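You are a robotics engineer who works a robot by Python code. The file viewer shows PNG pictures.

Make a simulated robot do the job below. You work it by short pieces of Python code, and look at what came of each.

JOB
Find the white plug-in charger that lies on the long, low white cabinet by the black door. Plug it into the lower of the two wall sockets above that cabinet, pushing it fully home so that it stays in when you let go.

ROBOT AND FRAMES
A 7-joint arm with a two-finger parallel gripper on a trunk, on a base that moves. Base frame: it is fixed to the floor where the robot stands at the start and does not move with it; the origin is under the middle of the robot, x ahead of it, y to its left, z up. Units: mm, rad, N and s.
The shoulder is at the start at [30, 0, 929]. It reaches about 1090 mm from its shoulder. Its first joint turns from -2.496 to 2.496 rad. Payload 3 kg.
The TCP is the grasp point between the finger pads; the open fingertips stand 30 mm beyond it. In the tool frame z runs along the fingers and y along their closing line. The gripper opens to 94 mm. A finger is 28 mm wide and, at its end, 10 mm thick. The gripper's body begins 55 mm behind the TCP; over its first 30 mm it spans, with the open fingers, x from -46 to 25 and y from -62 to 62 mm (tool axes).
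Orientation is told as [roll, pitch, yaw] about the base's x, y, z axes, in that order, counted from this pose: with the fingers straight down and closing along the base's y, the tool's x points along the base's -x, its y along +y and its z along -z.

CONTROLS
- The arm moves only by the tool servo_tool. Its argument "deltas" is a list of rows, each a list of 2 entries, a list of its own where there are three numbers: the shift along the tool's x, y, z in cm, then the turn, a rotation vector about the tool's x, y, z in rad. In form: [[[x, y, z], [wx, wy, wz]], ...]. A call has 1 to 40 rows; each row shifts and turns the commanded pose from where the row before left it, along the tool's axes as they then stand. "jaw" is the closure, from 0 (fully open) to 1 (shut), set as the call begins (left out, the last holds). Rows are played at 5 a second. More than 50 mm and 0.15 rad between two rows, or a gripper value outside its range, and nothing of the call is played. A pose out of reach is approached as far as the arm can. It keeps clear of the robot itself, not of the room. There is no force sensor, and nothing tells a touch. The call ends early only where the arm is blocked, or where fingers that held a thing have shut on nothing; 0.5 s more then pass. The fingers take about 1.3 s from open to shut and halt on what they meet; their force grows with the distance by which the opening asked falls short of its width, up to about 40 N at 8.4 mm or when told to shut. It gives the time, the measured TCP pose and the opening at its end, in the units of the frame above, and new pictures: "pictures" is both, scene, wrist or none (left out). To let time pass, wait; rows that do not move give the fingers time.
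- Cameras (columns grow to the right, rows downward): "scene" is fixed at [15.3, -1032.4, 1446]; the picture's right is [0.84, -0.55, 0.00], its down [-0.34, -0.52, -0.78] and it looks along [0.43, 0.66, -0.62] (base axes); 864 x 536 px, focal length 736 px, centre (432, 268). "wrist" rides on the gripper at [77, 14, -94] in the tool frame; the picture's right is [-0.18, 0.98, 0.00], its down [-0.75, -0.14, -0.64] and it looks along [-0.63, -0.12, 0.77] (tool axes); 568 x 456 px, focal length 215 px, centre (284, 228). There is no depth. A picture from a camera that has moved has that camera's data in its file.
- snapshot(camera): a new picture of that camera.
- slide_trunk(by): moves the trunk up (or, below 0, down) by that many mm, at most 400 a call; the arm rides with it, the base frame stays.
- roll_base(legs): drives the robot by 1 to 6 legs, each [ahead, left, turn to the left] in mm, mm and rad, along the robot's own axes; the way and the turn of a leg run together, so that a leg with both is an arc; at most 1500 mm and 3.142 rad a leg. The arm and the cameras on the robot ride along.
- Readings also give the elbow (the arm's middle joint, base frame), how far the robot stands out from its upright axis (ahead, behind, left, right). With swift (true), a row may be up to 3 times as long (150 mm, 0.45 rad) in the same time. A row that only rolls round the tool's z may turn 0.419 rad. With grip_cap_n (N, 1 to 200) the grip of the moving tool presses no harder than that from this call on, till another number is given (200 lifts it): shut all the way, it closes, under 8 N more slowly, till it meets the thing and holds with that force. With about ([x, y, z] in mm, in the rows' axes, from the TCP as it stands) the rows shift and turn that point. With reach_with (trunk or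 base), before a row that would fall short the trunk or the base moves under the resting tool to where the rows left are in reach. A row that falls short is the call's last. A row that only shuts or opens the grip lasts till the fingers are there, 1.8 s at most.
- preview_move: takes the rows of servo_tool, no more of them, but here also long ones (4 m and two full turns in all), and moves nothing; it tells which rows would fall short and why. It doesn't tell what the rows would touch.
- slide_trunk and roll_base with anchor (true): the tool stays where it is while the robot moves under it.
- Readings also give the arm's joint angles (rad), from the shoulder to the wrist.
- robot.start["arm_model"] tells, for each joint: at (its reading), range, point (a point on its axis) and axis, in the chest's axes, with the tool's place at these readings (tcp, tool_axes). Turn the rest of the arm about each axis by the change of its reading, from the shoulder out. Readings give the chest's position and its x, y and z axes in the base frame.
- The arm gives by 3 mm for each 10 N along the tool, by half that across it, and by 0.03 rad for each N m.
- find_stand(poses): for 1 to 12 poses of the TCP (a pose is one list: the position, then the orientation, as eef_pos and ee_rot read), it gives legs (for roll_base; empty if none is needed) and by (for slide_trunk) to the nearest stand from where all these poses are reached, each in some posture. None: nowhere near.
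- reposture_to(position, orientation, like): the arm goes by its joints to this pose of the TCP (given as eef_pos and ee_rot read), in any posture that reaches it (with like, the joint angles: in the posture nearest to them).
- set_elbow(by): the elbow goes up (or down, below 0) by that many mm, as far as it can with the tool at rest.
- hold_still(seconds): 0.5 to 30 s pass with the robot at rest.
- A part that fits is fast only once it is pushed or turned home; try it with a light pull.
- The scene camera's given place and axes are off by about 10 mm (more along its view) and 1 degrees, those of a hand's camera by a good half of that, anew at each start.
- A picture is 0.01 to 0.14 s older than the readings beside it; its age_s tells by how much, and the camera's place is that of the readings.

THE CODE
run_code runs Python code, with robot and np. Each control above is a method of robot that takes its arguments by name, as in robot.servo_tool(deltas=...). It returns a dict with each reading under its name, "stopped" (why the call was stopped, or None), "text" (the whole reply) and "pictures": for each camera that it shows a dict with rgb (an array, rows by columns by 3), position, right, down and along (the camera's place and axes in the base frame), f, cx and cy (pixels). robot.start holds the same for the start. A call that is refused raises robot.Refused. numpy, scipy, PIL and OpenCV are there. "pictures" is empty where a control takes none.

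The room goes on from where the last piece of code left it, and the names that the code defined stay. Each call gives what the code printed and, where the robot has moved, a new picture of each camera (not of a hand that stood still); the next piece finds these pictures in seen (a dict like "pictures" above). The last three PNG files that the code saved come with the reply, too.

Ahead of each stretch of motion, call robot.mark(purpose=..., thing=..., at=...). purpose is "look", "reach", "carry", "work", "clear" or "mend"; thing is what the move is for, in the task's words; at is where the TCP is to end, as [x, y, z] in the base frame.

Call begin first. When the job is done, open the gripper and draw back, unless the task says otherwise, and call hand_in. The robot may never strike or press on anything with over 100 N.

Request:
begin()

```text
The code runs in /workdir/runs/start0.
t: 0.0
eef_pos: [250.4, -482.3, 870.3]
ee_rot: [0.003, 0.002, -0.001]
opening: 94.0
joint angles: [0.99, 0.255, 0.169, 0.394, -0.342, 0.267, -0.986]
elbow: [168.9, -356.6, 1284.2]
trunk travel left (down, up): [-21.0, 369.0]
robot x, y, heading: [-1.0, 0.6, 0.002]
stands out: [316.0, 265.0, 235.0, 550.0]
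chest position: [2.3, -3.8, 1013.3]
chest axes: [[1.0, 0.0, -0.0012], [0.0, 1.0, 0.0027], [0.0012, -0.0027, 1.0]]
at 0 s; pictures: scene, wrist
```

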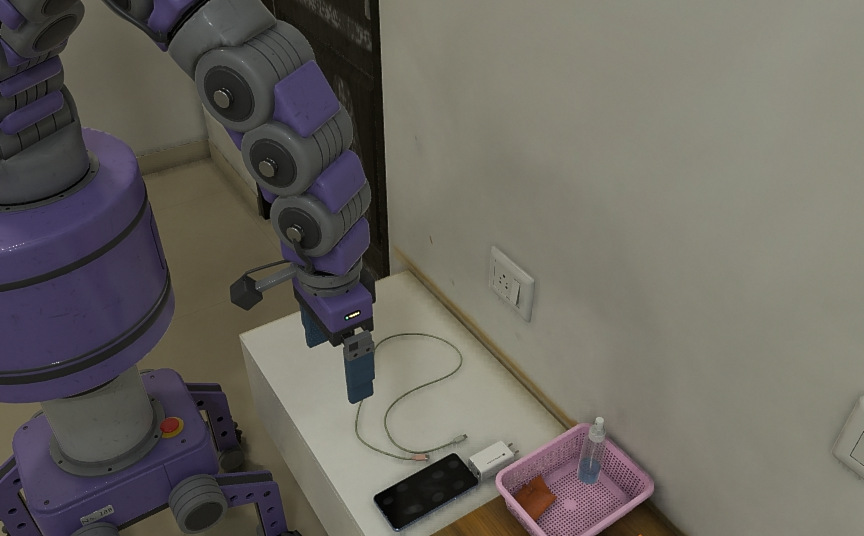

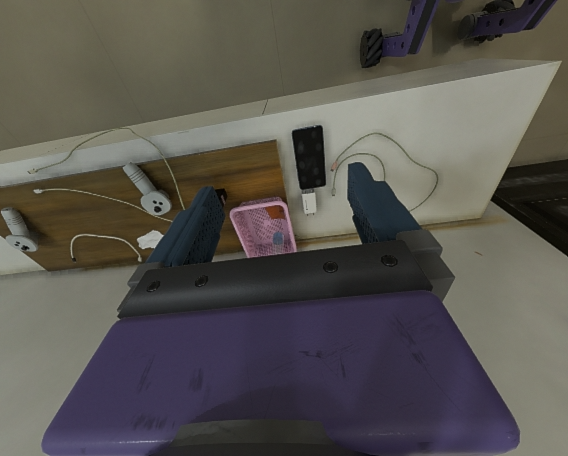

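```python
import numpy as np, cv2
from PIL import Image
s=robot.start
for k,v in s.items():
    if k not in('pictures','text'): print(k,v)
for c,p in s['pictures'].items():
    print(c,{k:v for k,v in p.items() if k!='rgb'})
def crop(p,x0,y0,x1,y1,z,name):
    im=Image.fromarray(p['rgb'] if isinstance(p,dict) else p).crop((x0,y0,x1,y1)).resize((int((x1-x0)*z),int((y1-y0)*z)),Image.LANCZOS); im.save(name)
S0=s['pictures']['scene'];W0=s['pictures']['wrist']
crop(S0,450,420,550,500,10,'a.png')
crop(S0,470,235,560,330,10,'b.png')
crop(W0,270,160,350,240,10,'c.png')
```

```text
stopped None
t 0.0
eef_pos [250.4, -482.3, 870.3]
ee_rot [0.003, 0.002, -0.001]
opening 94.0
joint angles [0.99, 0.255, 0.169, 0.394, -0.342, 0.267, -0.986]
elbow [168.9, -356.6, 1284.2]
trunk travel left (down, up) [-21.0, 369.0]
robot x, y, heading [-1.0, 0.6, 0.002]
stands out [316.0, 265.0, 235.0, 550.0]
chest position [2.3, -3.8, 1013.3]
chest axes [[1.0, 0.0, -0.0012], [0.0, 1.0, 0.0027], [0.0012, -0.0027, 1.0]]
arm_model {'at': [0.9903, 0.25429, 0.16947, 0.39427, -0.34226, 0.26704, -0.98663], 'range': [[-2.46091, 2.46091], [-0.41888, 0.64577], [-0.62832, 0.62832], [-0.29671, 0.64577], [-2.86234, 2.86234], [-0.68068, 0.68068], [-3.00197, 3.00197]], 'point': [[28.9, 2.5, -84.1], [56.3, -39.0, 126.6], [97.9, -123.3, 224.7], [168.6, -355.5, 270.0], [195.7, -396.5, 222.8], [249.0, -477.6, 56.3], [249.1, -477.8, -3.7]], 'axis': [[0.0012, -0.0027, -1.0], [2.5087, 1.6451, -0.0015], [0.7943, -1.2126, -1.3779], [3.6575, 1.3028, 0.9619], [0.3967, -0.6018, -0.6932], [2.5024, 1.6547, -0.0046], [0.0008, -0.004, -1.0]], 'slides': [False, False, False, False, False, False, False], 'tcp': [249.2, -478.4, -138.7], 'tool_axes': [[-1.0, 0.0, -0.0008], [0.0, 1.0, -0.004], [0.0008, -0.004, -1.0]]}
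scene {'position': array([   15.3, -1032.4,  1446. ]), 'right': array([ 0.8369, -0.5474,  0.    ]), 'down': array([-0.3403, -0.5203, -0.7832]), 'along': array([ 0.4287,  0.6555, -0.6217]), 'f': 736.3, 'cx': 432.0, 'cy': 268.0, 'age_s': 0.114}
wrist {'position': array([ 174.8, -469.3,  965.2]), 'right': array([0.1832, 0.9831, 0.0018]), 'down': array([ 0.7541, -0.1417,  0.6413]), 'along': array([ 0.6307, -0.1161, -0.7672]), 'f': 214.6, 'cx': 284.0, 'cy': 228.0, 'age_s': 0.03}
at 0 s; pictures: a.png, b.png, c.png
```

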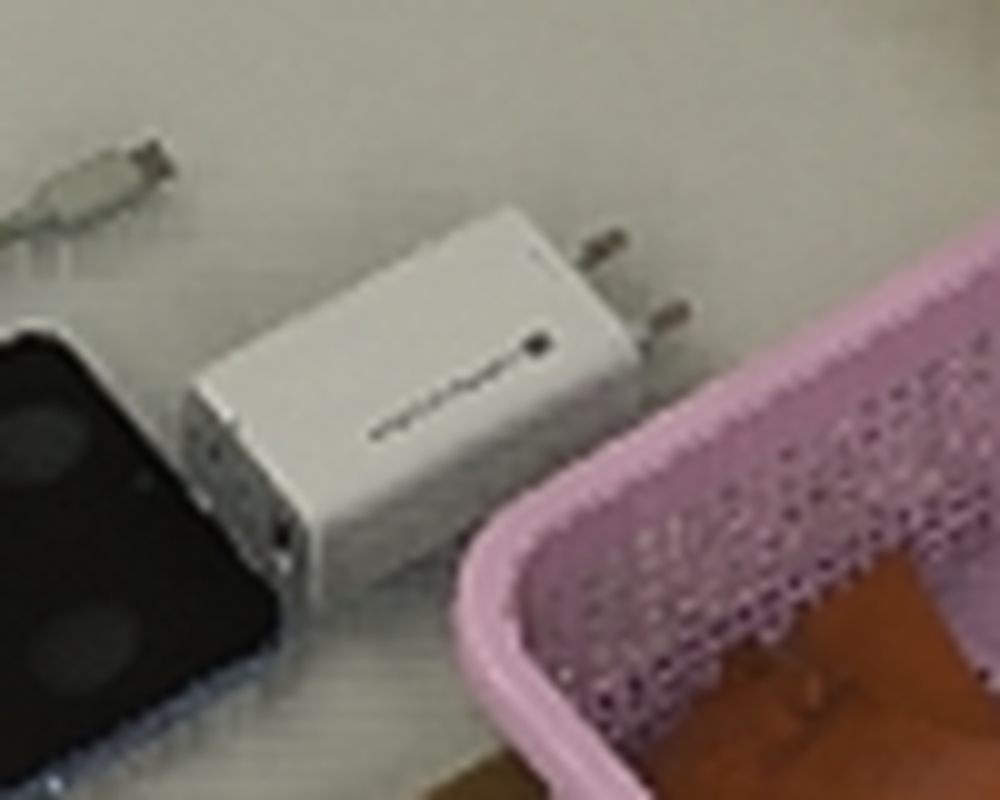

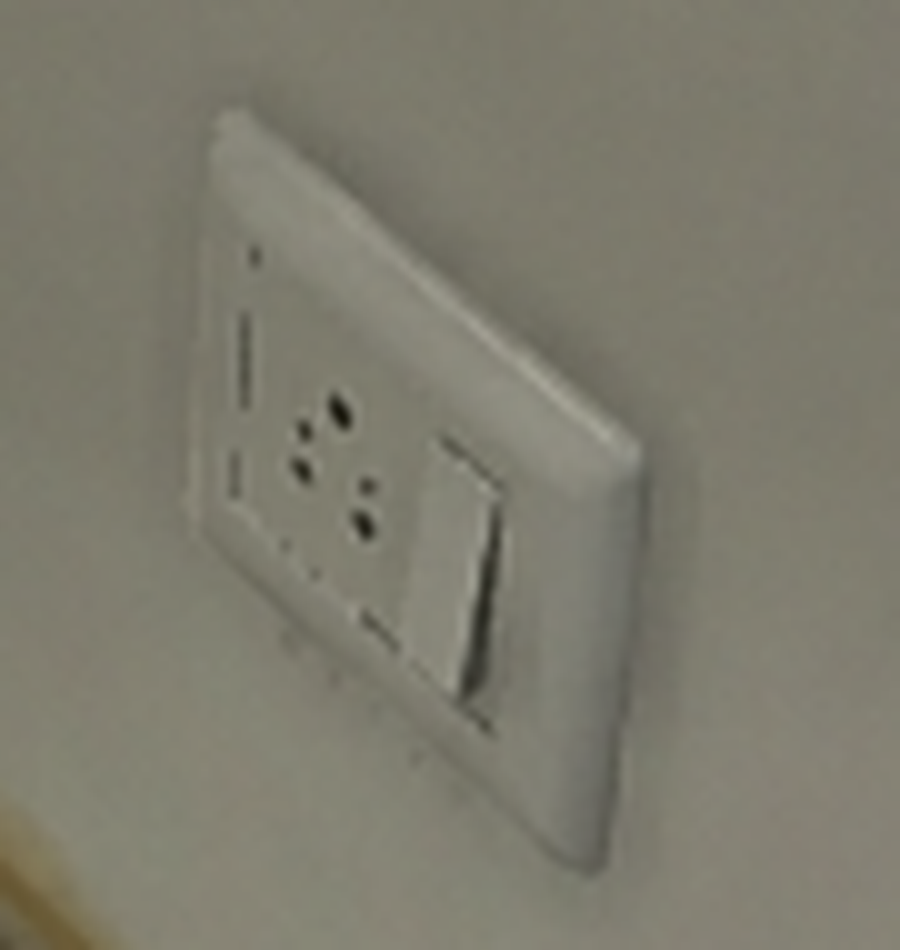

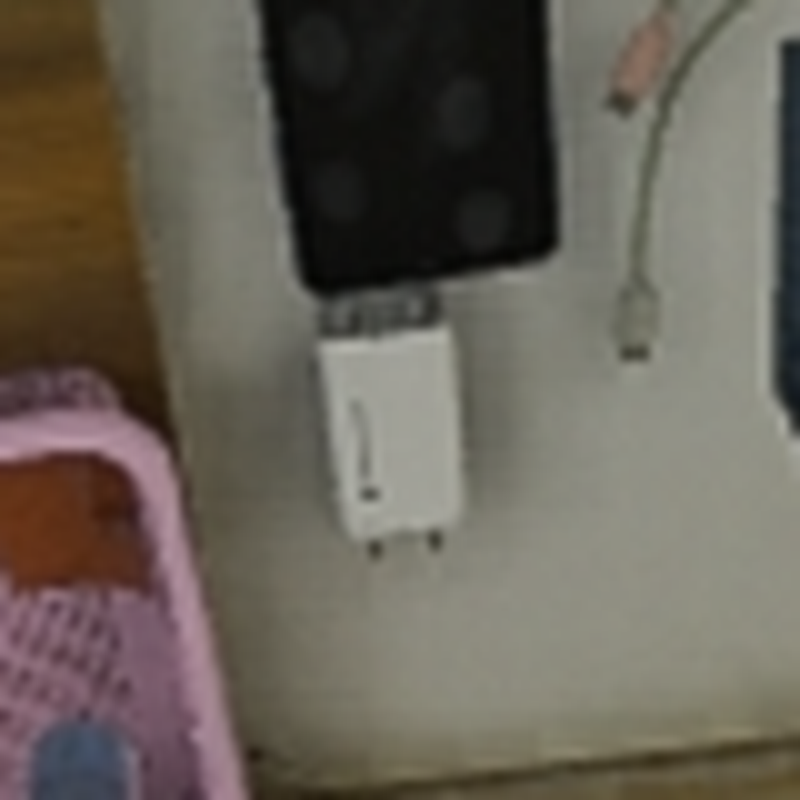

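```python
def ray(p,u,v):
    d=np.array(p['along'])+np.array(p['right'])*(u-p['cx'])/p['f']+np.array(p['down'])*(v-p['cy'])/p['f']
    return np.array(p['position'],float),d/np.linalg.norm(d)
def tri(*obs):
    A=np.zeros((3,3));b=np.zeros(3);rs=[]
    for p,u,v in obs:
        o,d=ray(p,u,v);M=np.eye(3)-np.outer(d,d);A+=M;b+=M@o;rs.append((o,M))
    x=np.linalg.solve(A,b)
    return x,[round(float(np.linalg.norm(M@(x-o))),1) for o,M in rs]
def proj(p,X):
    d=np.array(X,float)-p['position'];z=d@p['along']
    return np.array([p['cx']+p['f']*(d@p['right'])/z,p['cy']+p['f']*(d@p['down'])/z])
def plane(p,u,v,ax,val):
    o,d=ray(p,u,v);return o+d*(val-o[ax])/d[ax]
np.set_printoptions(precision=2,suppress=True)
pairs={'ch back left(+y)':((469.2,458.3),(315,192.4)),'ch back right':((481.5,472),(301.8,194.3)),'ch front +y':((500.8,440.5),(316.3,212.3)),'ch front -y':((514,455),(304.5,214)),
'pin+y':((512.4,443.7),(313.6,214.8)),'pin-y':((518.8,451),(307.6,215.8)),
'cab corner front':((240,335),(561,61.5)),'cab corner wall':((408,270),(481,218)),'usb':((467,435.5),(333.5,196)),'pinktip':((430,458),(331.7,171.5))}
for k,(a,b) in pairs.items(): print(k,*tri((S0,*a),(W0,*b)))
crop(S0,220,230,864,536,2.2,'a.png');crop(W0,0,0,568,456,2.4,'b.png')
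```

```text
ch back left(+y) [ 476.33 -441.85  462.99] [3.9, 3.9]
ch back right [ 474.51 -476.93  466.77] [2.9, 2.9]
ch front +y [ 537.49 -444.83  469.53] [3.9, 3.9]
ch front -y [ 539.11 -478.34  466.91] [3.9, 3.9]
pin+y [ 556.59 -452.46  455.07] [3.2, 3.2]
pin-y [ 556.15 -470.26  455.73] [3.5, 3.5]
cab corner front [304.91 147.12 353.33] [7.7, 7.7]
cab corner wall [633.89   6.29 484.85] [2.4, 2.4]
usb [ 508.02 -391.23  446.09] [3.6, 3.6]
pinktip [ 433.95 -392.27  441.  ] [5.2, 5.2]
at 0 s; pictures: a.png, b.png
```

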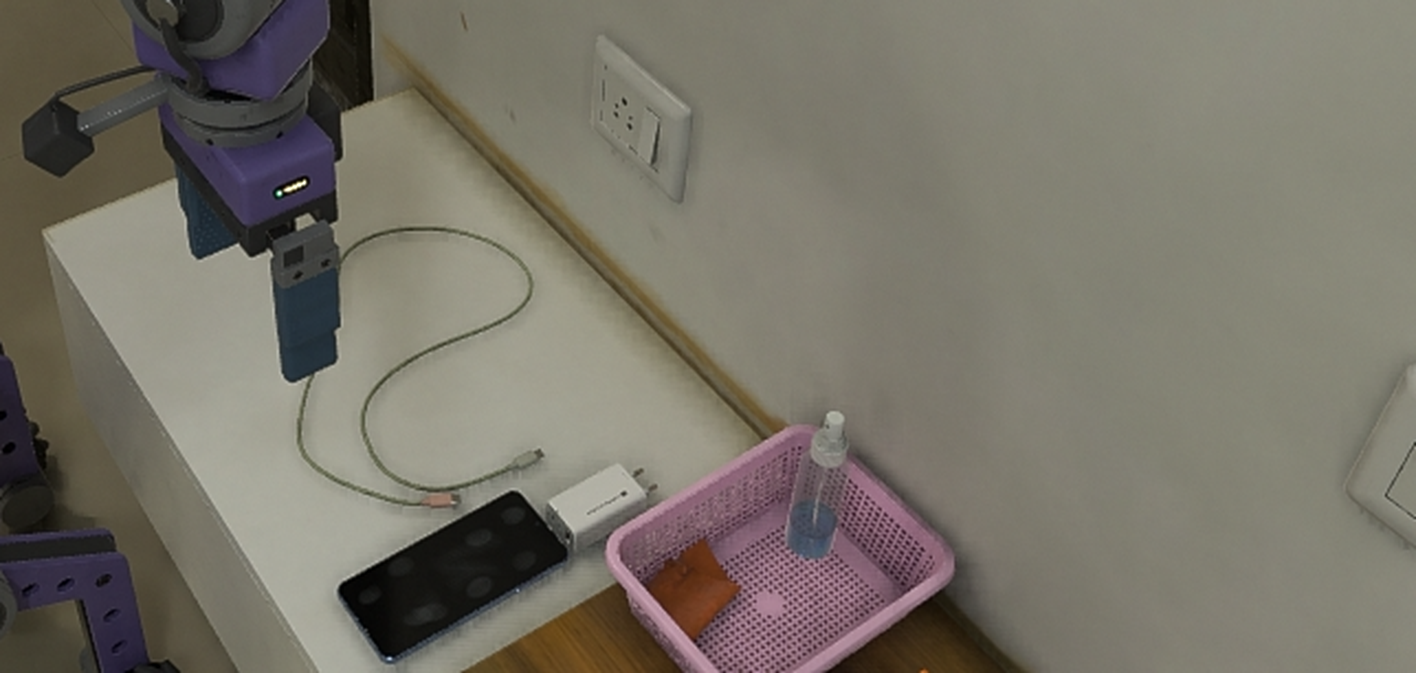

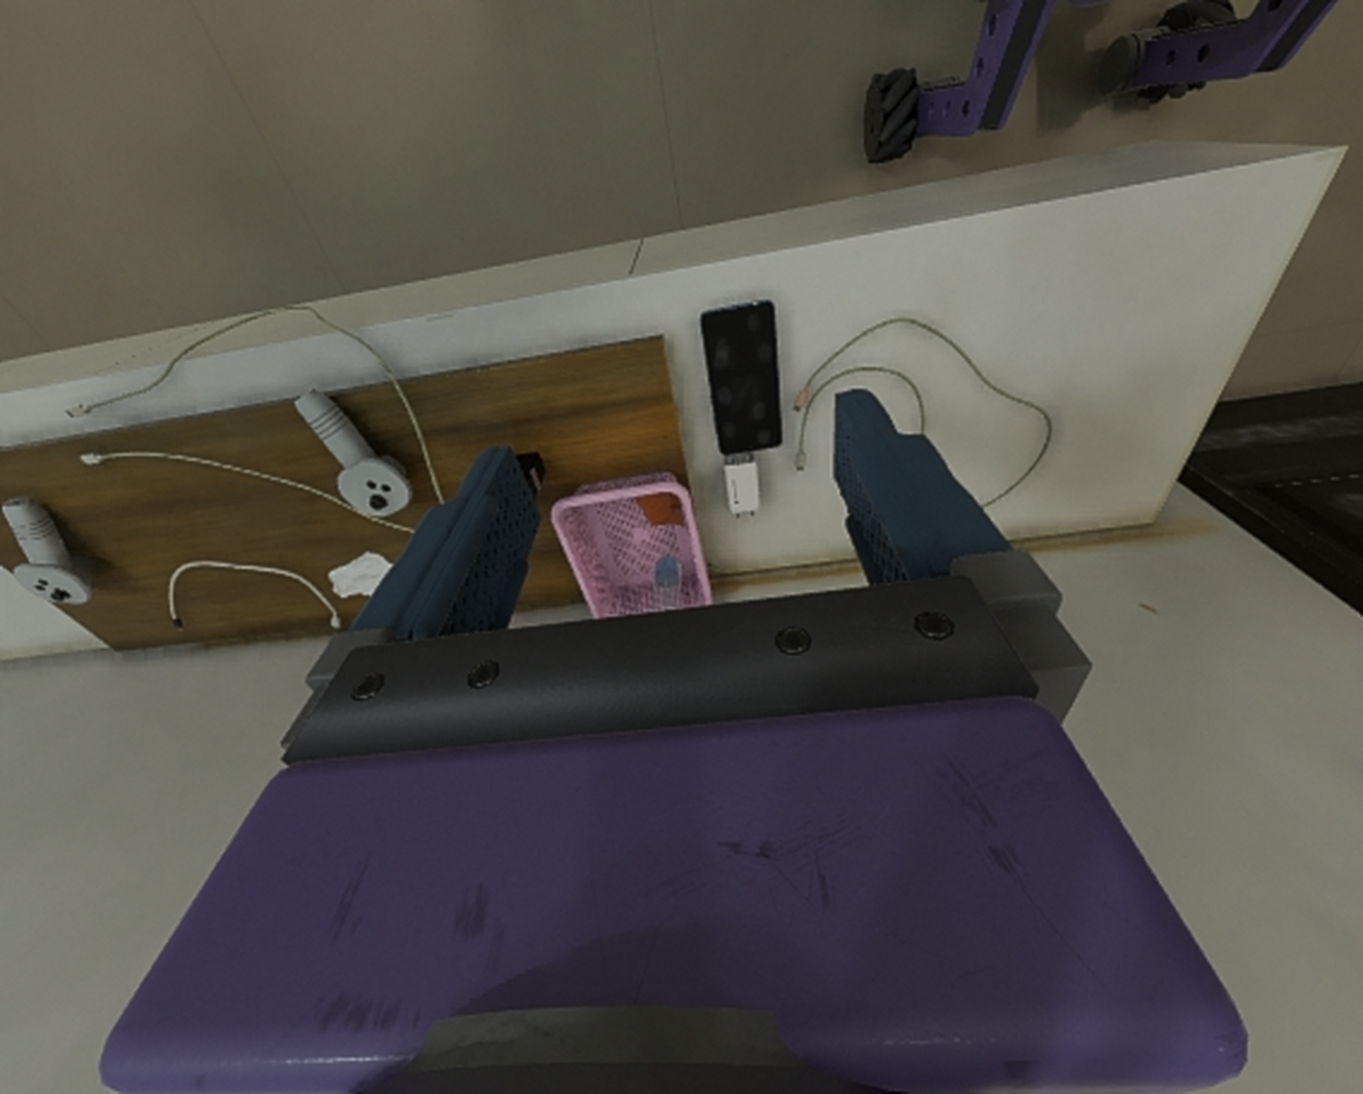

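```python
for z in (435,441):
    print('z',z)
    for k,(p,u,v) in {'S wall a':(S0,408,270),'S wall b':(S0,567,428),'S wall c':(S0,684,535),'W wall a':(W0,481,218),'W wall b':(W0,300,240),'W wall c':(W0,50,271),'S corner':(S0,240,335),'W corner':(W0,561,61.5),'S front':(S0,364,535),'W front':(W0,263,114),'W front2':(W0,0,164)}.items():
        print(k,plane(p,u,v,2,z))
for x in (630,640,650,660):
    print(x,'sock',plane(S0,500.1,282,0,x),plane(S0,506.3,287.5,0,x),'other',plane(S0,834,452,0,x))
crop(S0,480,400,670,536,6,'a.png');crop(W0,215,110,345,270,7,'b.png');crop(S0,215,230,400,420,5,'c.png')
```

```text
z 435
S wall a [664.36  56.56 435.  ]
S wall b [ 664.11 -468.01  435.  ]
S wall c [ 675.82 -720.43  435.  ]
W wall a [683.87  59.26 435.  ]
W wall b [ 672.6  -506.08  435.  ]
W wall c [  656.48 -1476.02   435.  ]
S corner [277.18  63.12 435.  ]
W corner [293.27  61.05 435.  ]
S front [ 269.82 -454.87  435.  ]
W front [ 276.33 -534.87  435.  ]
W front2 [  264.94 -1227.97   435.  ]
z 441
S wall a [660.51  50.09 441.  ]
S wall b [ 660.26 -471.36  441.  ]
S wall c [ 671.9  -722.28  441.  ]
W wall a [678.11  53.28 441.  ]
W wall b [ 666.97 -505.67  441.  ]
W wall c [  651.03 -1464.63   441.  ]
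S corner [275.63  56.61 441.  ]
W corner [291.93  55.05 441.  ]
S front [ 268.3 -458.3  441. ]
W front [ 275.18 -534.13  441.  ]
W front2 [  263.92 -1219.38   441.  ]
630 sock [ 630.  -300.4  662.8] [ 630.   -317.3   662.67] other [ 630.   -858.4   818.37]
640 sock [ 640.   -288.49  650.06] [ 640.   -305.66  649.92] other [ 640.   -855.57  808.16]
650 sock [ 650.   -276.58  637.32] [ 650.   -294.03  637.18] other [ 650.   -852.74  797.95]
660 sock [ 660.   -264.67  624.58] [ 660.   -282.4   624.44] other [ 660.   -849.91  787.74]
at 0 s; pictures: a.png, b.png, c.png
```

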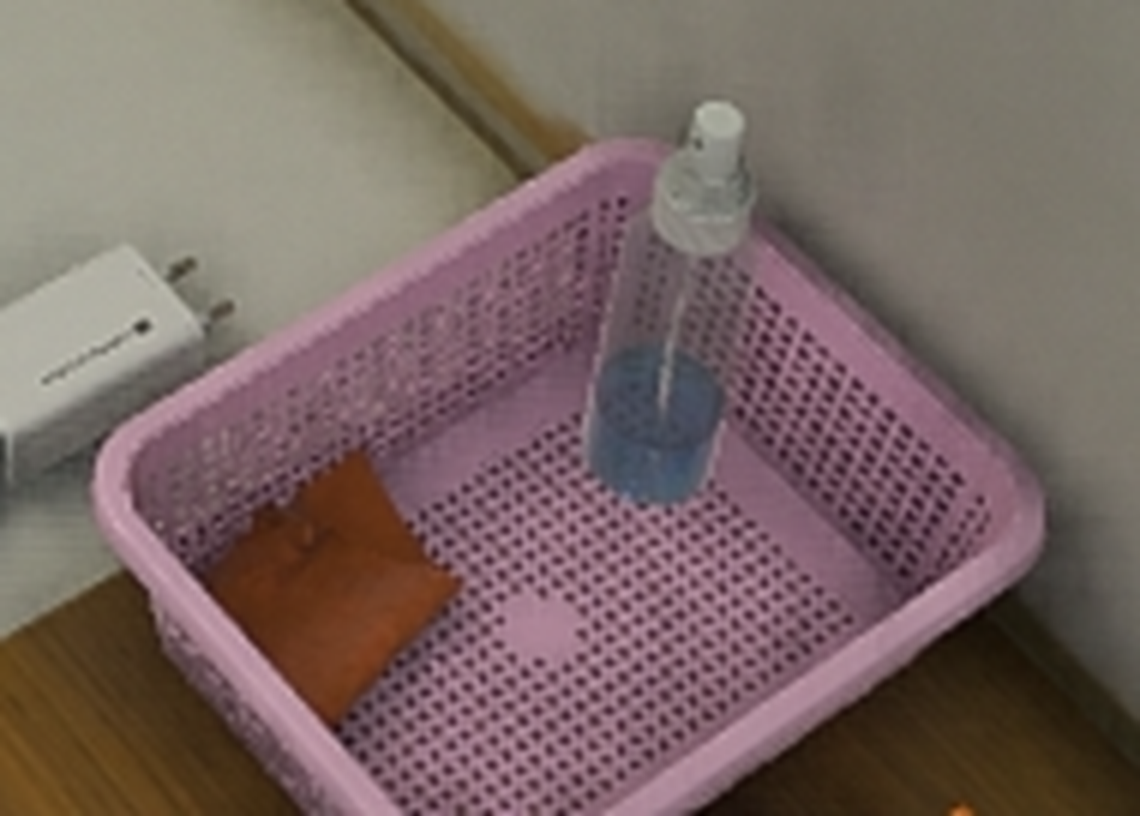

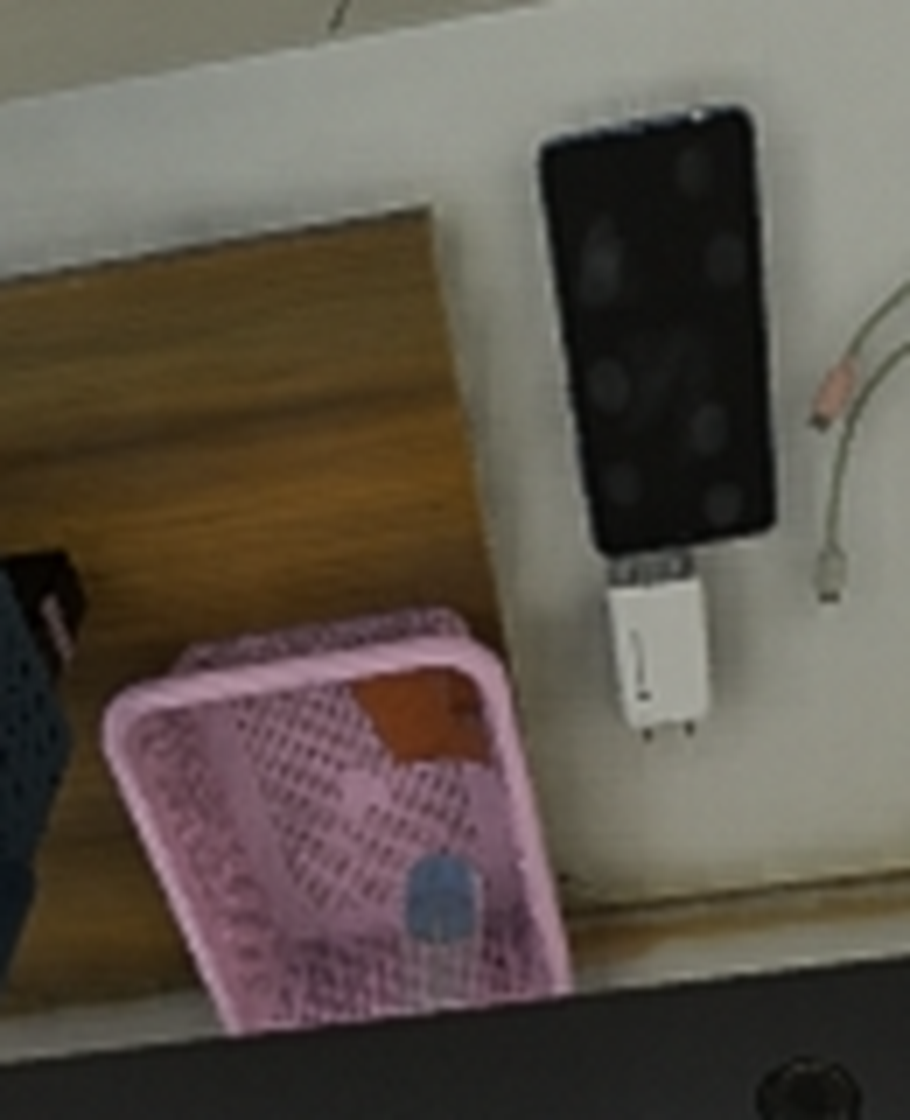

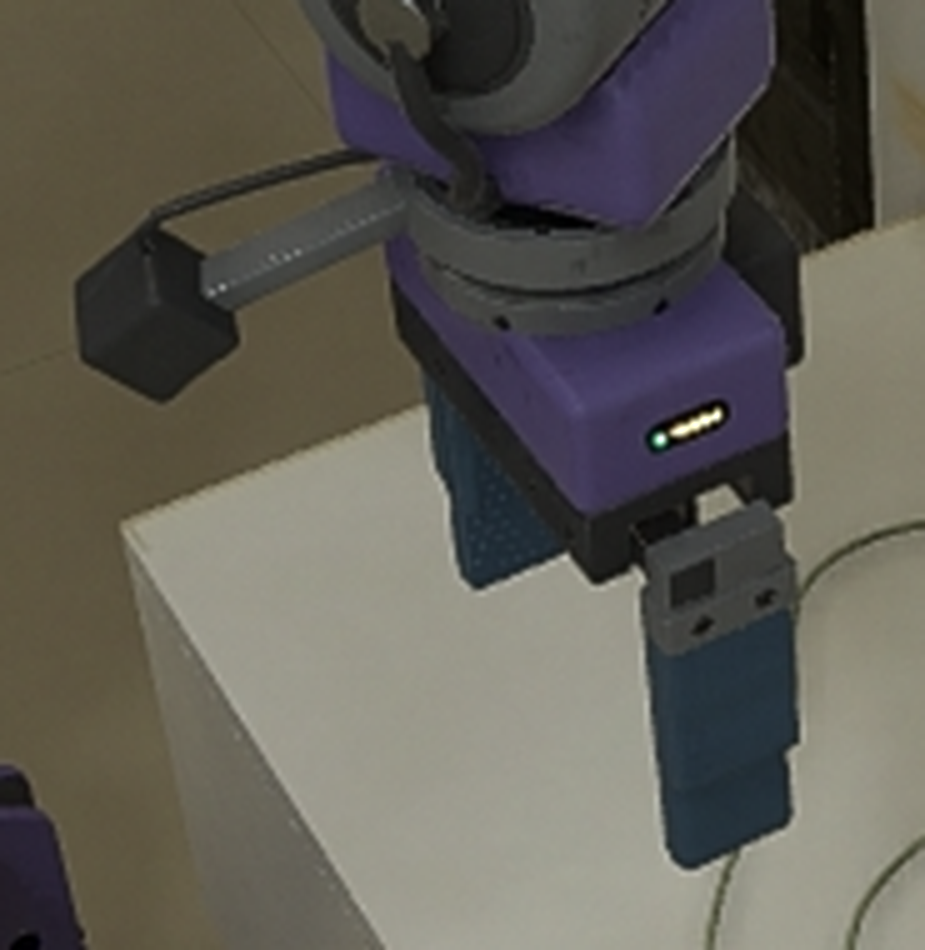

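```python
from scipy.spatial.transform import Rotation as Rot
print('basket corner',*tri((S0,497.5,476),(W0,286,203.6)))
print('bottle liquid',*tri((S0,590,466),(W0,278,236)))
R0=np.diag([-1.,1,-1])
def Rof(rpy): return Rot.from_euler('xyz',rpy).as_matrix()@R0
def rpy(R): return Rot.from_matrix(R@R0).as_euler('xyz')
def Rt(t,yaw=0,flip=True):
    t=np.radians(t);z=np.array([np.sin(t),0,-np.cos(t)]);x=np.array([np.cos(t),0,np.sin(t)])*(1 if flip else -1)
    return Rot.from_euler('z',yaw).as_matrix()@np.column_stack([x,np.cross(z,x),z])
def rows_of(p,R,poses):
    out=[]
    for q,Q in poses:
        out.append([(R.T@(np.array(q)-p)/10).tolist(),Rot.from_matrix(R.T@Q).as_rotvec().tolist()]);p=np.array(q,float);R=Q
    return out
p0=np.array(s['eef_pos']);Rs=Rof(s['ee_rot'])
for t in (30,40,50):
  for sg in (1,-1):
    poses=[]
    for a in np.linspace(0,1,9)[1:]:
        poses.append((p0+(np.array([470,-460,560])-p0)*a, Rot.from_euler('y',-np.radians(t)*a).as_matrix()@Rot.from_euler('z',sg*np.pi*a).as_matrix()@R0))
    poses+=[([480,-460,475],Rt(t)),([480,-460,560],Rt(t)),([540,-280,650],Rt(t)),([605,-280,650],Rt(t))]
    r=robot.preview_move(deltas=rows_of(p0,Rs,poses));print(t,sg,r['text'])
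print(r.keys())
```

```text
basket corner [ 470.83 -519.15  506.85] [1.9, 1.9]
bottle liquid [ 616.59 -567.85  469.39] [4.5, 4.5]
30 1 would fall short: row 5, 6, 7, 8, 9, 10, 11, 12 (row 5: joint 3, 7 at its end (1 is at the shoulder); short by 23.0 mm and 0.209 rad; another posture of the arm reaches the last pose; with reach_with the robot looks for a place from which the rows are in reach)
30 -1 every row is in reach
40 1 would fall short: row 4, 5, 6, 7, 8, 9, 10, 11, 12 (row 4: joint 7 at its end (1 is at the shoulder); short by 3.0 mm and 0.017 rad; another posture of the arm reaches the last pose; with reach_with the robot looks for a place from which the rows are in reach)
40 -1 would fall short: row 9 (row 9: joint 2 at its end (1 is at the shoulder); short by 12.0 mm and 0.0 rad; another posture of the arm reaches the last pose; with reach_with the robot looks for a place from which the rows are in reach)
50 1 would fall short: row 4, 5, 6, 7, 8, 9, 10, 11, 12 (row 4: joint 3, 7 at its end (1 is at the shoulder); short by 13.0 mm and 0.105 rad; another posture of the arm reaches the last pose; with reach_with the robot looks for a place from which the rows are in reach)
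50 -1 would fall short: row 9 (row 9: joint 2 at its end (1 is at the shoulder); short by 31.0 mm and 0.0 rad; another posture of the arm reaches the last pose; with reach_with the robot looks for a place from which the rows are in reach)
dict_keys(['stopped', 'text', 'would fall short', 'pictures'])
at 0 s; pictures: scene, wrist
```

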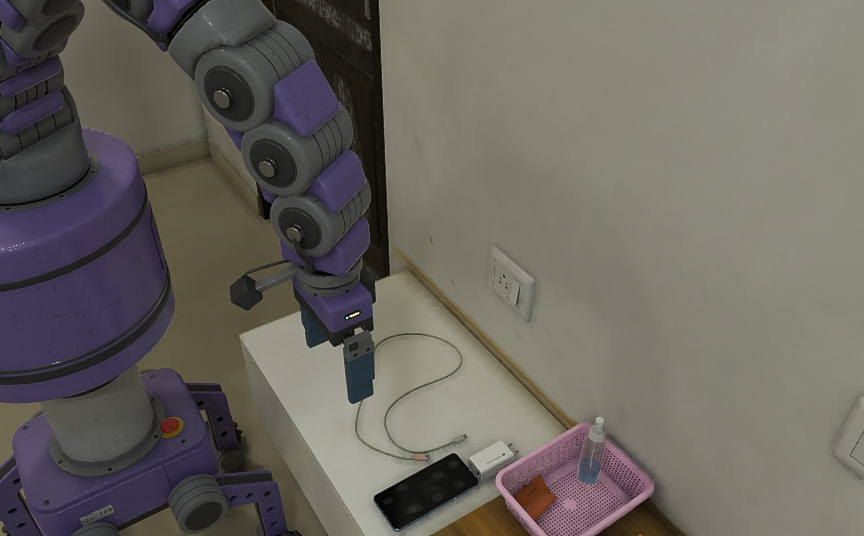

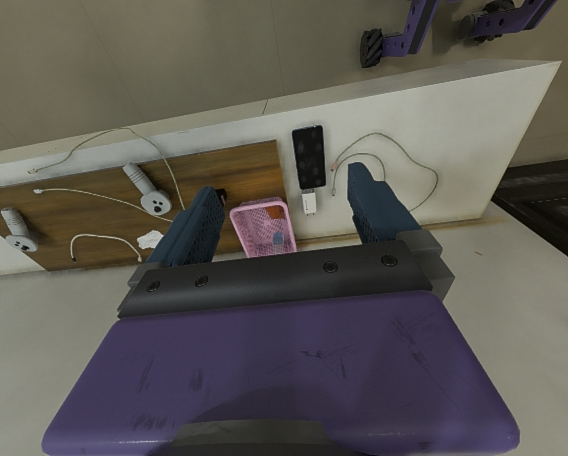

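```python
for t in (33,35,37,40,45):
    poses=[]
    for a in np.linspace(0,1,9)[1:]:
        poses.append((p0+(np.array([470,-460,560])-p0)*a, Rot.from_euler('y',-np.radians(t)*a).as_matrix()@Rot.from_euler('z',-np.pi*a).as_matrix()@R0))
    poses+=[([480,-460,472],Rt(t)),([480,-460,560],Rt(t)),([540,-280,650],Rt(t)),([605,-280,650],Rt(t))]
    r=robot.preview_move(deltas=rows_of(p0,Rs,poses));print(t,r['text'])
    r=robot.find_stand(poses=[list(map(float,q))+rpy(Q).tolist() for q,Q in poses[-4:]]);print('   ',r['text'])
am=s['arm_model']
def fk(q):
    R=np.eye(3);tt=np.zeros(3);pts=[]
    for i in range(7):
        a=np.array(am['axis'][i]);pt=np.array(am['point'][i]);pts.append(R@pt+tt)
        Ri=Rot.from_rotvec(a*(q[i]-am['at'][i])).as_matrix()
        tt=R@(pt-Ri@pt)+tt;R=R@Ri
    return R@np.array(am['tcp'])+tt,R@np.array(am['tool_axes']).T,pts
```

```text
33 would fall short: row 9 (row 9: joint 2 at its end (1 is at the shoulder); short by 7.0 mm and 0.0 rad; another posture of the arm reaches the last pose; with reach_with the robot looks for a place from which the rows are in reach)
    legs: [[0.0, -75.0, 0.0]]
by: 0.0
35 would fall short: row 9 (row 9: joint 2 at its end (1 is at the shoulder); short by 9.0 mm and 0.0 rad; another posture of the arm reaches the last pose; with reach_with the robot looks for a place from which the rows are in reach)
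    legs: [[0.0, -75.0, 0.0]]
by: 0.0
37 would fall short: row 9 (row 9: joint 2 at its end (1 is at the shoulder); short by 11.0 mm and 0.0 rad; another posture of the arm reaches the last pose; with reach_with the robot looks for a place from which the rows are in reach)
    legs: [[0.0, -75.0, 0.0]]
by: 0.0
40 would fall short: row 9 (row 9: joint 2 at its end (1 is at the shoulder); short by 15.0 mm and 0.0 rad; another posture of the arm reaches the last pose; with reach_with the robot looks for a place from which the rows are in reach)
    legs: [[0.0, -75.0, 0.0]]
by: 0.0
45 would fall short: row 9 (row 9: joint 2 at its end (1 is at the shoulder); short by 24.0 mm and 0.0 rad; another posture of the arm reaches the last pose; with reach_with the robot looks for a place from which the rows are in reach)
    legs: [[0.0, -75.0, 0.0]]
by: 0.0
at 0 s; pictures: scene, wrist
```

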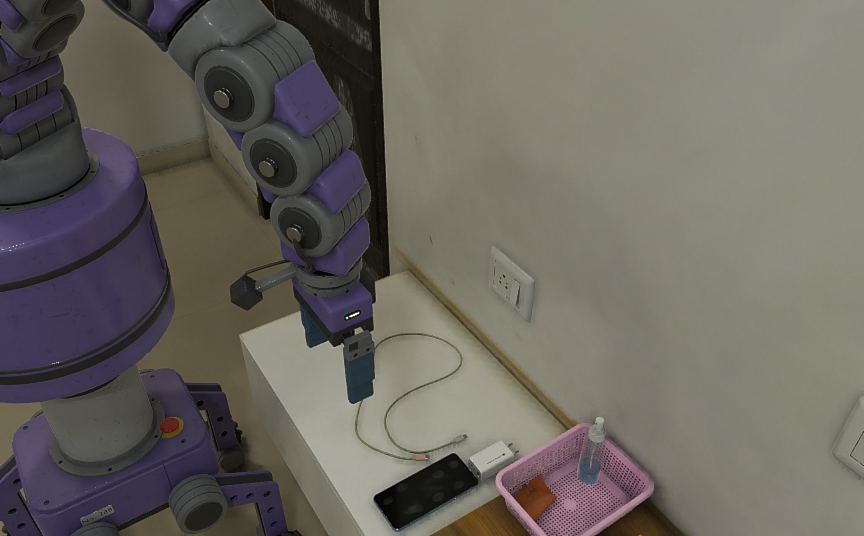

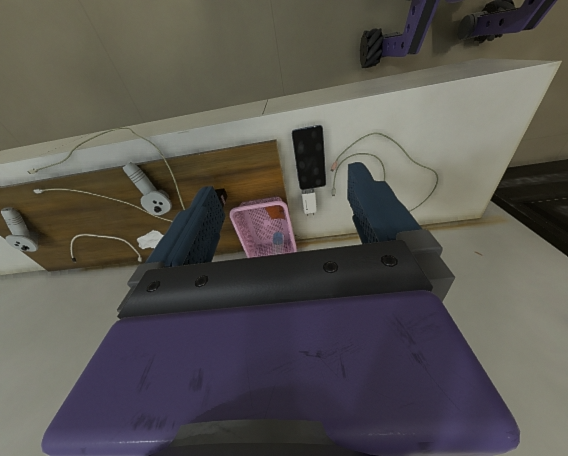

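```python
from scipy.optimize import least_squares, minimize
print('wheel',plane(W0,370,67,2,45),plane(W0,485,41,2,45),'cab foot',plane(W0,380,79,2,0),plane(W0,480,59,2,0))
lo,hi=np.array(am['range']).T
chest=np.array(s['chest position'])
def margin(P,R,shift,q0=None):
    tgt=np.array(P)-chest-np.array(shift)+np.array([0,0,4.3])
    best=None
    mult=np.linalg.norm(np.array(am['axis']),axis=1)
    for q0 in ([0.9,.55,0.1,0.3,-1,.2,1.5],[0.9,.55,-.2,0.3,1,-.2,0.5],[0.9,.55,.2,0.3,-1.5,.3,2.5],[0.9,.55,0,0.3,1.5,.3,0],[0.9,.55,0,0.3,-1,-.3,2.5]):
        def eq(x):
            p,Q,_=fk(x[:7]);return np.r_[(p-tgt)/500,Rot.from_matrix(Q.T@R).as_rotvec()]
        r=minimize(lambda x:-x[7],np.r_[q0,0],constraints=[{'type':'eq','fun':eq},{'type':'ineq','fun':lambda x:np.r_[(x[:7]-lo)*mult-x[7],(hi-x[:7])*mult-x[7]]}],method='SLSQP',options={'maxiter':60})
        if np.abs(eq(r.x)).max()<1e-3 and (best is None or r.x[7]>best[7]+1e-3): best=r.x
    return best
for t in (35,45):
  for sh in ([0,0,0],[0,0,-21],[0,-100,0],[-50,-100,0],[-50,-200,0],[-100,0,0],[-100,-250,0],[-50,-200,-21]):
    print(t,sh,margin([475,-460,472],Rt(t),sh))
```

```text
wheel [ 276.86 -185.94   45.  ] [275.67 175.63  45.  ] cab foot [ 325.41 -133.08    0.  ] [329.89 209.36   0.  ]
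35 [0, 0, 0] None
35 [0, 0, -21] None
35 [0, -100, 0] None
35 [-50, -100, 0] None
35 [-50, -200, 0] None
35 [-100, 0, 0] None
35 [-100, -250, 0] None
35 [-50, -200, -21] None
45 [0, 0, 0] None
45 [0, 0, -21] None
45 [0, -100, 0] None
45 [-50, -100, 0] None
45 [-50, -200, 0] None
45 [-100, 0, 0] None
45 [-100, -250, 0] None
45 [-50, -200, -21] None
at 0 s; pictures: none, as the robot has not moved
```

```python
print(fk(am['at'])[:2])
rng=np.random.default_rng(0)
def iks(P,R,shift,n=12):
    tgt=np.array(P)-chest-np.array(shift)+np.array([0,0,4.3]);out=[]
    for i in range(n):
        q0=np.clip(np.array([0.9,.5,0,.3,0,0,1.5])+rng.normal(size=7)*[.2,.05,.2,.1,1.2,.3,1],lo+.01,hi-.01)
        def eq(x):
            p,Q,_=fk(x[:7]);return np.r_[(p-tgt)/500,Rot.from_matrix(Q.T@R).as_rotvec()]
        r=least_squares(eq,q0,bounds=(lo,hi),max_nfev=60);out.append((round(np.linalg.norm(r.fun)*500,1),r.x))
    return sorted(out,key=lambda a:a[0])
for o in iks([475,-460,472],Rt(35),[0,0,0])[:5]:print(o)
for o in iks([475,-460,560],Rt(35),[0,0,0])[:5]:print(o)
```

```text
(array([ 249.2, -478.4, -138.7]), array([[-1.,  0.,  0.],
       [ 0.,  1., -0.],
       [-0., -0., -1.]]))
(np.float64(94.8), array([0.87, 0.65, 0.07, 0.08, 0.88, 0.23, 1.53]))
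(np.float64(94.8), array([0.87, 0.65, 0.07, 0.08, 0.88, 0.23, 1.53]))
(np.float64(94.8), array([0.87, 0.65, 0.07, 0.08, 0.88, 0.23, 1.53]))
(np.float64(94.8), array([0.87, 0.65, 0.07, 0.08, 0.88, 0.23, 1.53]))
(np.float64(94.8), array([0.87, 0.65, 0.07, 0.08, 0.88, 0.23, 1.53]))
(np.float64(36.9), array([0.88, 0.62, 0.07, 0.06, 0.76, 0.27, 1.68]))
(np.float64(36.9), array([0.88, 0.62, 0.07, 0.06, 0.76, 0.27, 1.68]))
(np.float64(36.9), array([0.88, 0.62, 0.07, 0.06, 0.76, 0.27, 1.68]))
(np.float64(36.9), array([0.88, 0.62, 0.07, 0.06, 0.76, 0.27, 1.68]))
(np.float64(36.9), array([0.88, 0.62, 0.07, 0.06, 0.76, 0.27, 1.68]))
at 0 s; pictures: none, as the robot has not moved
```

```python
import re
for t in (35,45):
  for sh in ([0,0,0],[0,-75,0],[0,-150,0],[0,-220,0],[-50,-150,0],[-50,-220,0],[-100,-220,0]):
    sh=np.array(sh);poses=[]
    for a in np.linspace(0,1,9)[1:]:
        poses.append((p0+(np.array([470,-460,560])-sh-p0)*a, Rot.from_euler('y',-np.radians(t)*a).as_matrix()@Rot.from_euler('z',-np.pi*a).as_matrix()@R0))
    poses+=[(np.array(q)-sh,Rt(t)) for q in ([475,-460,470],[475,-460,440],[480,-460,560],[540,-280,650],[605,-280,650])]
    r=robot.preview_move(deltas=rows_of(p0,Rs,poses));print(t,sh,r['text'][:130])
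```

```text
35 [0 0 0] would fall short: row 9, 10 (row 9: joint 2 at its end (1 is at the shoulder); short by 9.0 mm and 0.0 rad; another posture of the
35 [  0 -75   0] would fall short: row 10 (row 10: joint 2 at its end (1 is at the shoulder); short by 7.0 mm and 0.0 rad; another posture of the a
35 [   0 -150    0] every row is in reach
35 [   0 -220    0] every row is in reach
35 [ -50 -150    0] every row is in reach
35 [ -50 -220    0] every row is in reach
35 [-100 -220    0] every row is in reach
45 [0 0 0] would fall short: row 9, 10, 11 (row 9: joint 2 at its end (1 is at the shoulder); short by 24.0 mm and 0.0 rad; another posture o
45 [  0 -75   0] would fall short: row 10 (row 10: joint 2 at its end (1 is at the shoulder); short by 25.0 mm and 0.0 rad; another posture of the 
45 [   0 -150    0] would fall short: row 10 (row 10: joint 2 at its end (1 is at the shoulder); short by 8.0 mm and 0.0 rad; another posture of the a
45 [   0 -220    0] every row is in reach
45 [ -50 -150    0] would fall short: row 10 (row 10: joint 2 at its end (1 is at the shoulder); short by 17.0 mm and 0.0 rad; another posture of the 
45 [ -50 -220    0] would fall short: row 10 (row 10: joint 2 at its end (1 is at the shoulder); short by 5.0 mm and 0.0 rad; another posture of the a
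45 [-100 -220    0] would fall short: row 10 (row 10: joint 2 at its end (1 is at the shoulder); short by 15.0 mm and 0.0 rad; another posture of the
at 0 s; pictures: scene, wrist
```

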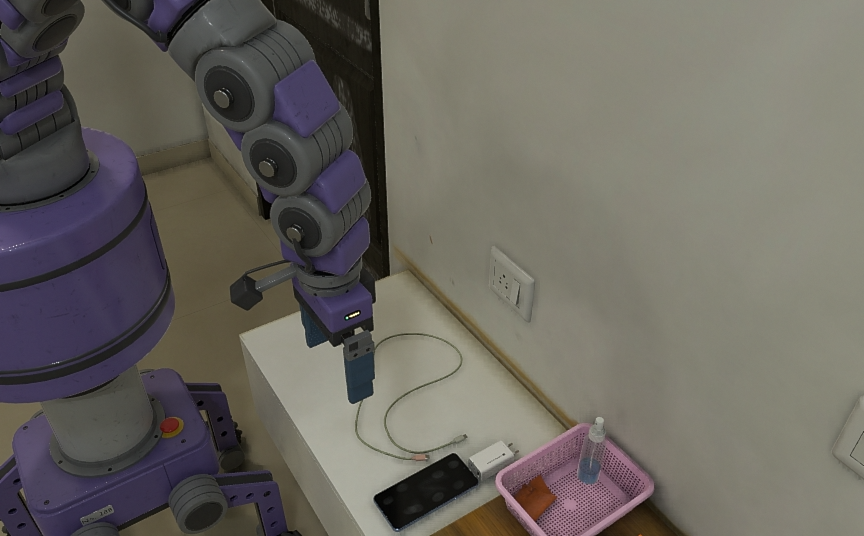

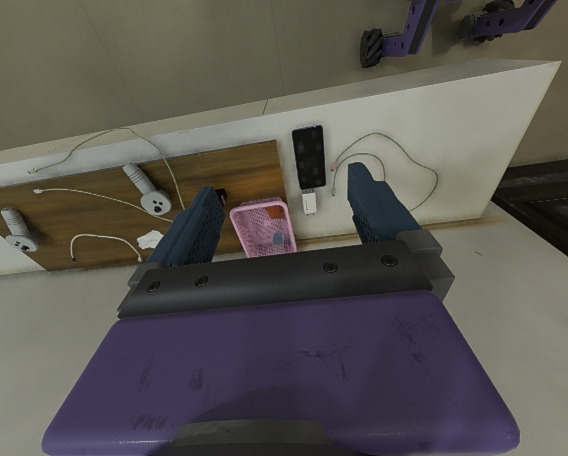

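```python
from scipy.interpolate import PchipInterpolator
views=[];sviews=[]
def show(r):
    global last
    last=r
    print({k:r[k] for k in ('stopped','t','eef_pos','ee_rot','opening','joint angles','robot x, y, heading','trunk travel left (down, up)')})
def cur(): return np.array(last['eef_pos'],float),Rof(last['ee_rot'])
def ease(n): 
    a=np.linspace(0,1,n+1)[1:];return 0.35*a+0.65*(0.5-0.5*np.cos(np.pi*a))
robot.mark(purpose='reach',thing='white plug-in charger',at=[485,-460,475])
r=robot.roll_base(legs=[[-12,-170,0]],anchor=True);show(r)
p,R=cur();goal=np.array([405,-460,590.]);poses=[]
E=R@R0.T
for a in ease(31):
    poses.append((p+(goal-p)*a,Rot.from_euler('y',-np.radians(45)*a).as_matrix()@Rot.from_euler('z',-np.pi*a).as_matrix()@Rot.from_rotvec(Rot.from_matrix(E).as_rotvec()*(1-a)).as_matrix()@R0))
rows=rows_of(p,R,poses);print(max(np.linalg.norm(x[1]) for x in rows))
pv=robot.preview_move(deltas=rows);print(pv['text'])
if r['stopped'] is None and 'every row' in pv['text']:
    r=robot.servo_tool(deltas=rows,jaw=0.36,pictures='both');show(r)
```

```text
{'stopped': None, 't': 4.0, 'eef_pos': [250.3, -482.4, 870.8], 'ee_rot': [0.003, 0.002, -0.001], 'opening': 94.0, 'joint angles': [0.915, 0.161, 0.056, 0.564, -0.253, 0.138, -0.735], 'robot x, y, heading': [-13.9, -170.5, -0.008], 'trunk travel left (down, up)': [-21.0, 369.0]}
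0.14308980885400124
every row is in reach
{'stopped': None, 't': 11.2, 'eef_pos': [406.1, -459.7, 591.9], 'ee_rot': [0.006, 0.785, -3.138], 'opening': 59.9, 'joint angles': [0.661, 0.497, 0.386, 0.471, -1.157, -0.269, 2.763], 'robot x, y, heading': [-13.9, -170.4, -0.008], 'trunk travel left (down, up)': [-21.0, 369.0]}
at 11 s; pictures: scene, wrist
```

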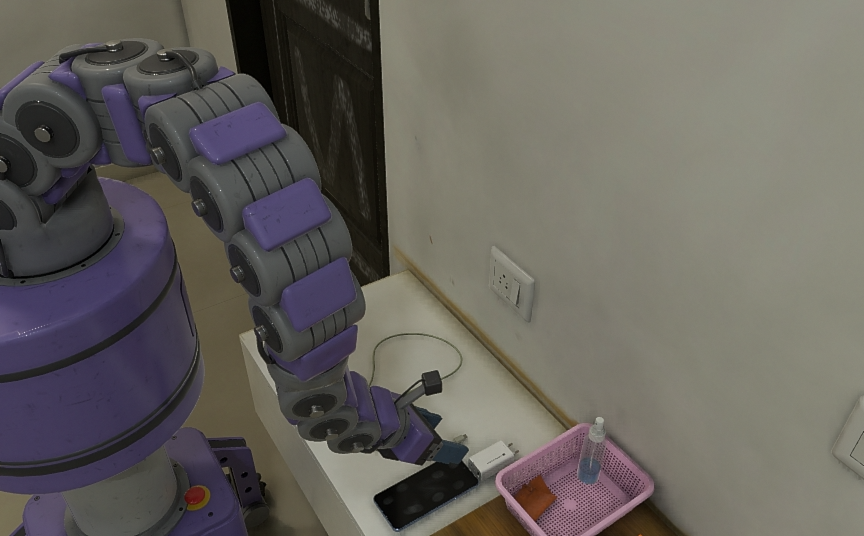

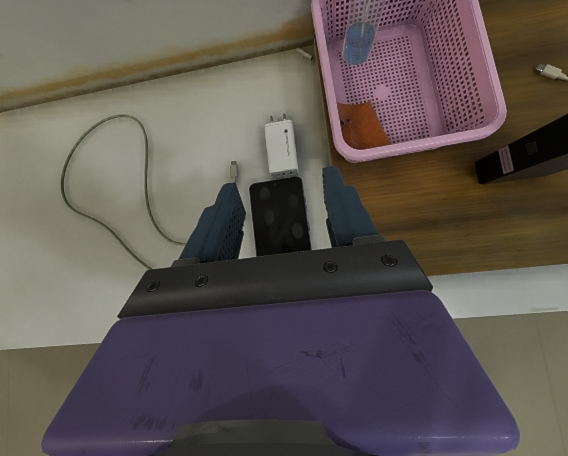

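```python
def avg(cam,n=10):
    ps=[robot.snapshot(camera=cam)['pictures'][cam] for i in range(n)]
    p=dict(ps[-1]);p['f32']=np.mean([q['rgb'].astype(np.float32) for q in ps],0);p['rgb']=np.clip(p['f32']+.5,0,255).astype(np.uint8)
    p['tcp'],p['R']=cur();return p
def zoom(p,x0,y0,x1,y1,z,name,pts=(),gain=None):
    im=p.get('f32',p['rgb'].astype(np.float32))[y0:y1,x0:x1]
    im=cv2.resize(im,None,fx=z,fy=z,interpolation=cv2.INTER_CUBIC)
    if gain: a,b=np.percentile(im,[0.1,99.9]);im=(im-a)/(b-a)*255
    im=np.clip(im,0,255).astype(np.uint8).copy()
    for u,v in pts: cv2.circle(im,(int(round((u-x0)*z)),int(round((v-y0)*z))),3,(255,0,0),-1)
    Image.fromarray(im).save(name)
W1=avg('wrist');S1=avg('scene')
print({k:v for k,v in W1.items() if k not in('rgb','f32')})
print(robot.snapshot(camera='wrist')['text'])
zoom(W1,240,105,320,190,12,'a.png');zoom(S1,480,238,545,326,11,'b.png',gain=1);zoom(S1,410,410,530,490,9,'c.png')
```

```text
{'position': array([ 392.5, -475.1,  711.7]), 'right': array([-0.13, -0.98, -0.13]), 'down': array([-0.99,  0.14, -0.08]), 'along': array([ 0.1 ,  0.11, -0.99]), 'f': 214.6, 'cx': 284.0, 'cy': 228.0, 'age_s': 0.03, 'tcp': array([ 406.1, -459.7,  591.9]), 'R': array([[ 0.71, -0.  ,  0.71],
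       [ 0.  , -1.  , -0.  ],
       [ 0.71,  0.  , -0.71]])}
taken
at 11 s; pictures: a.png, b.png, c.png
```

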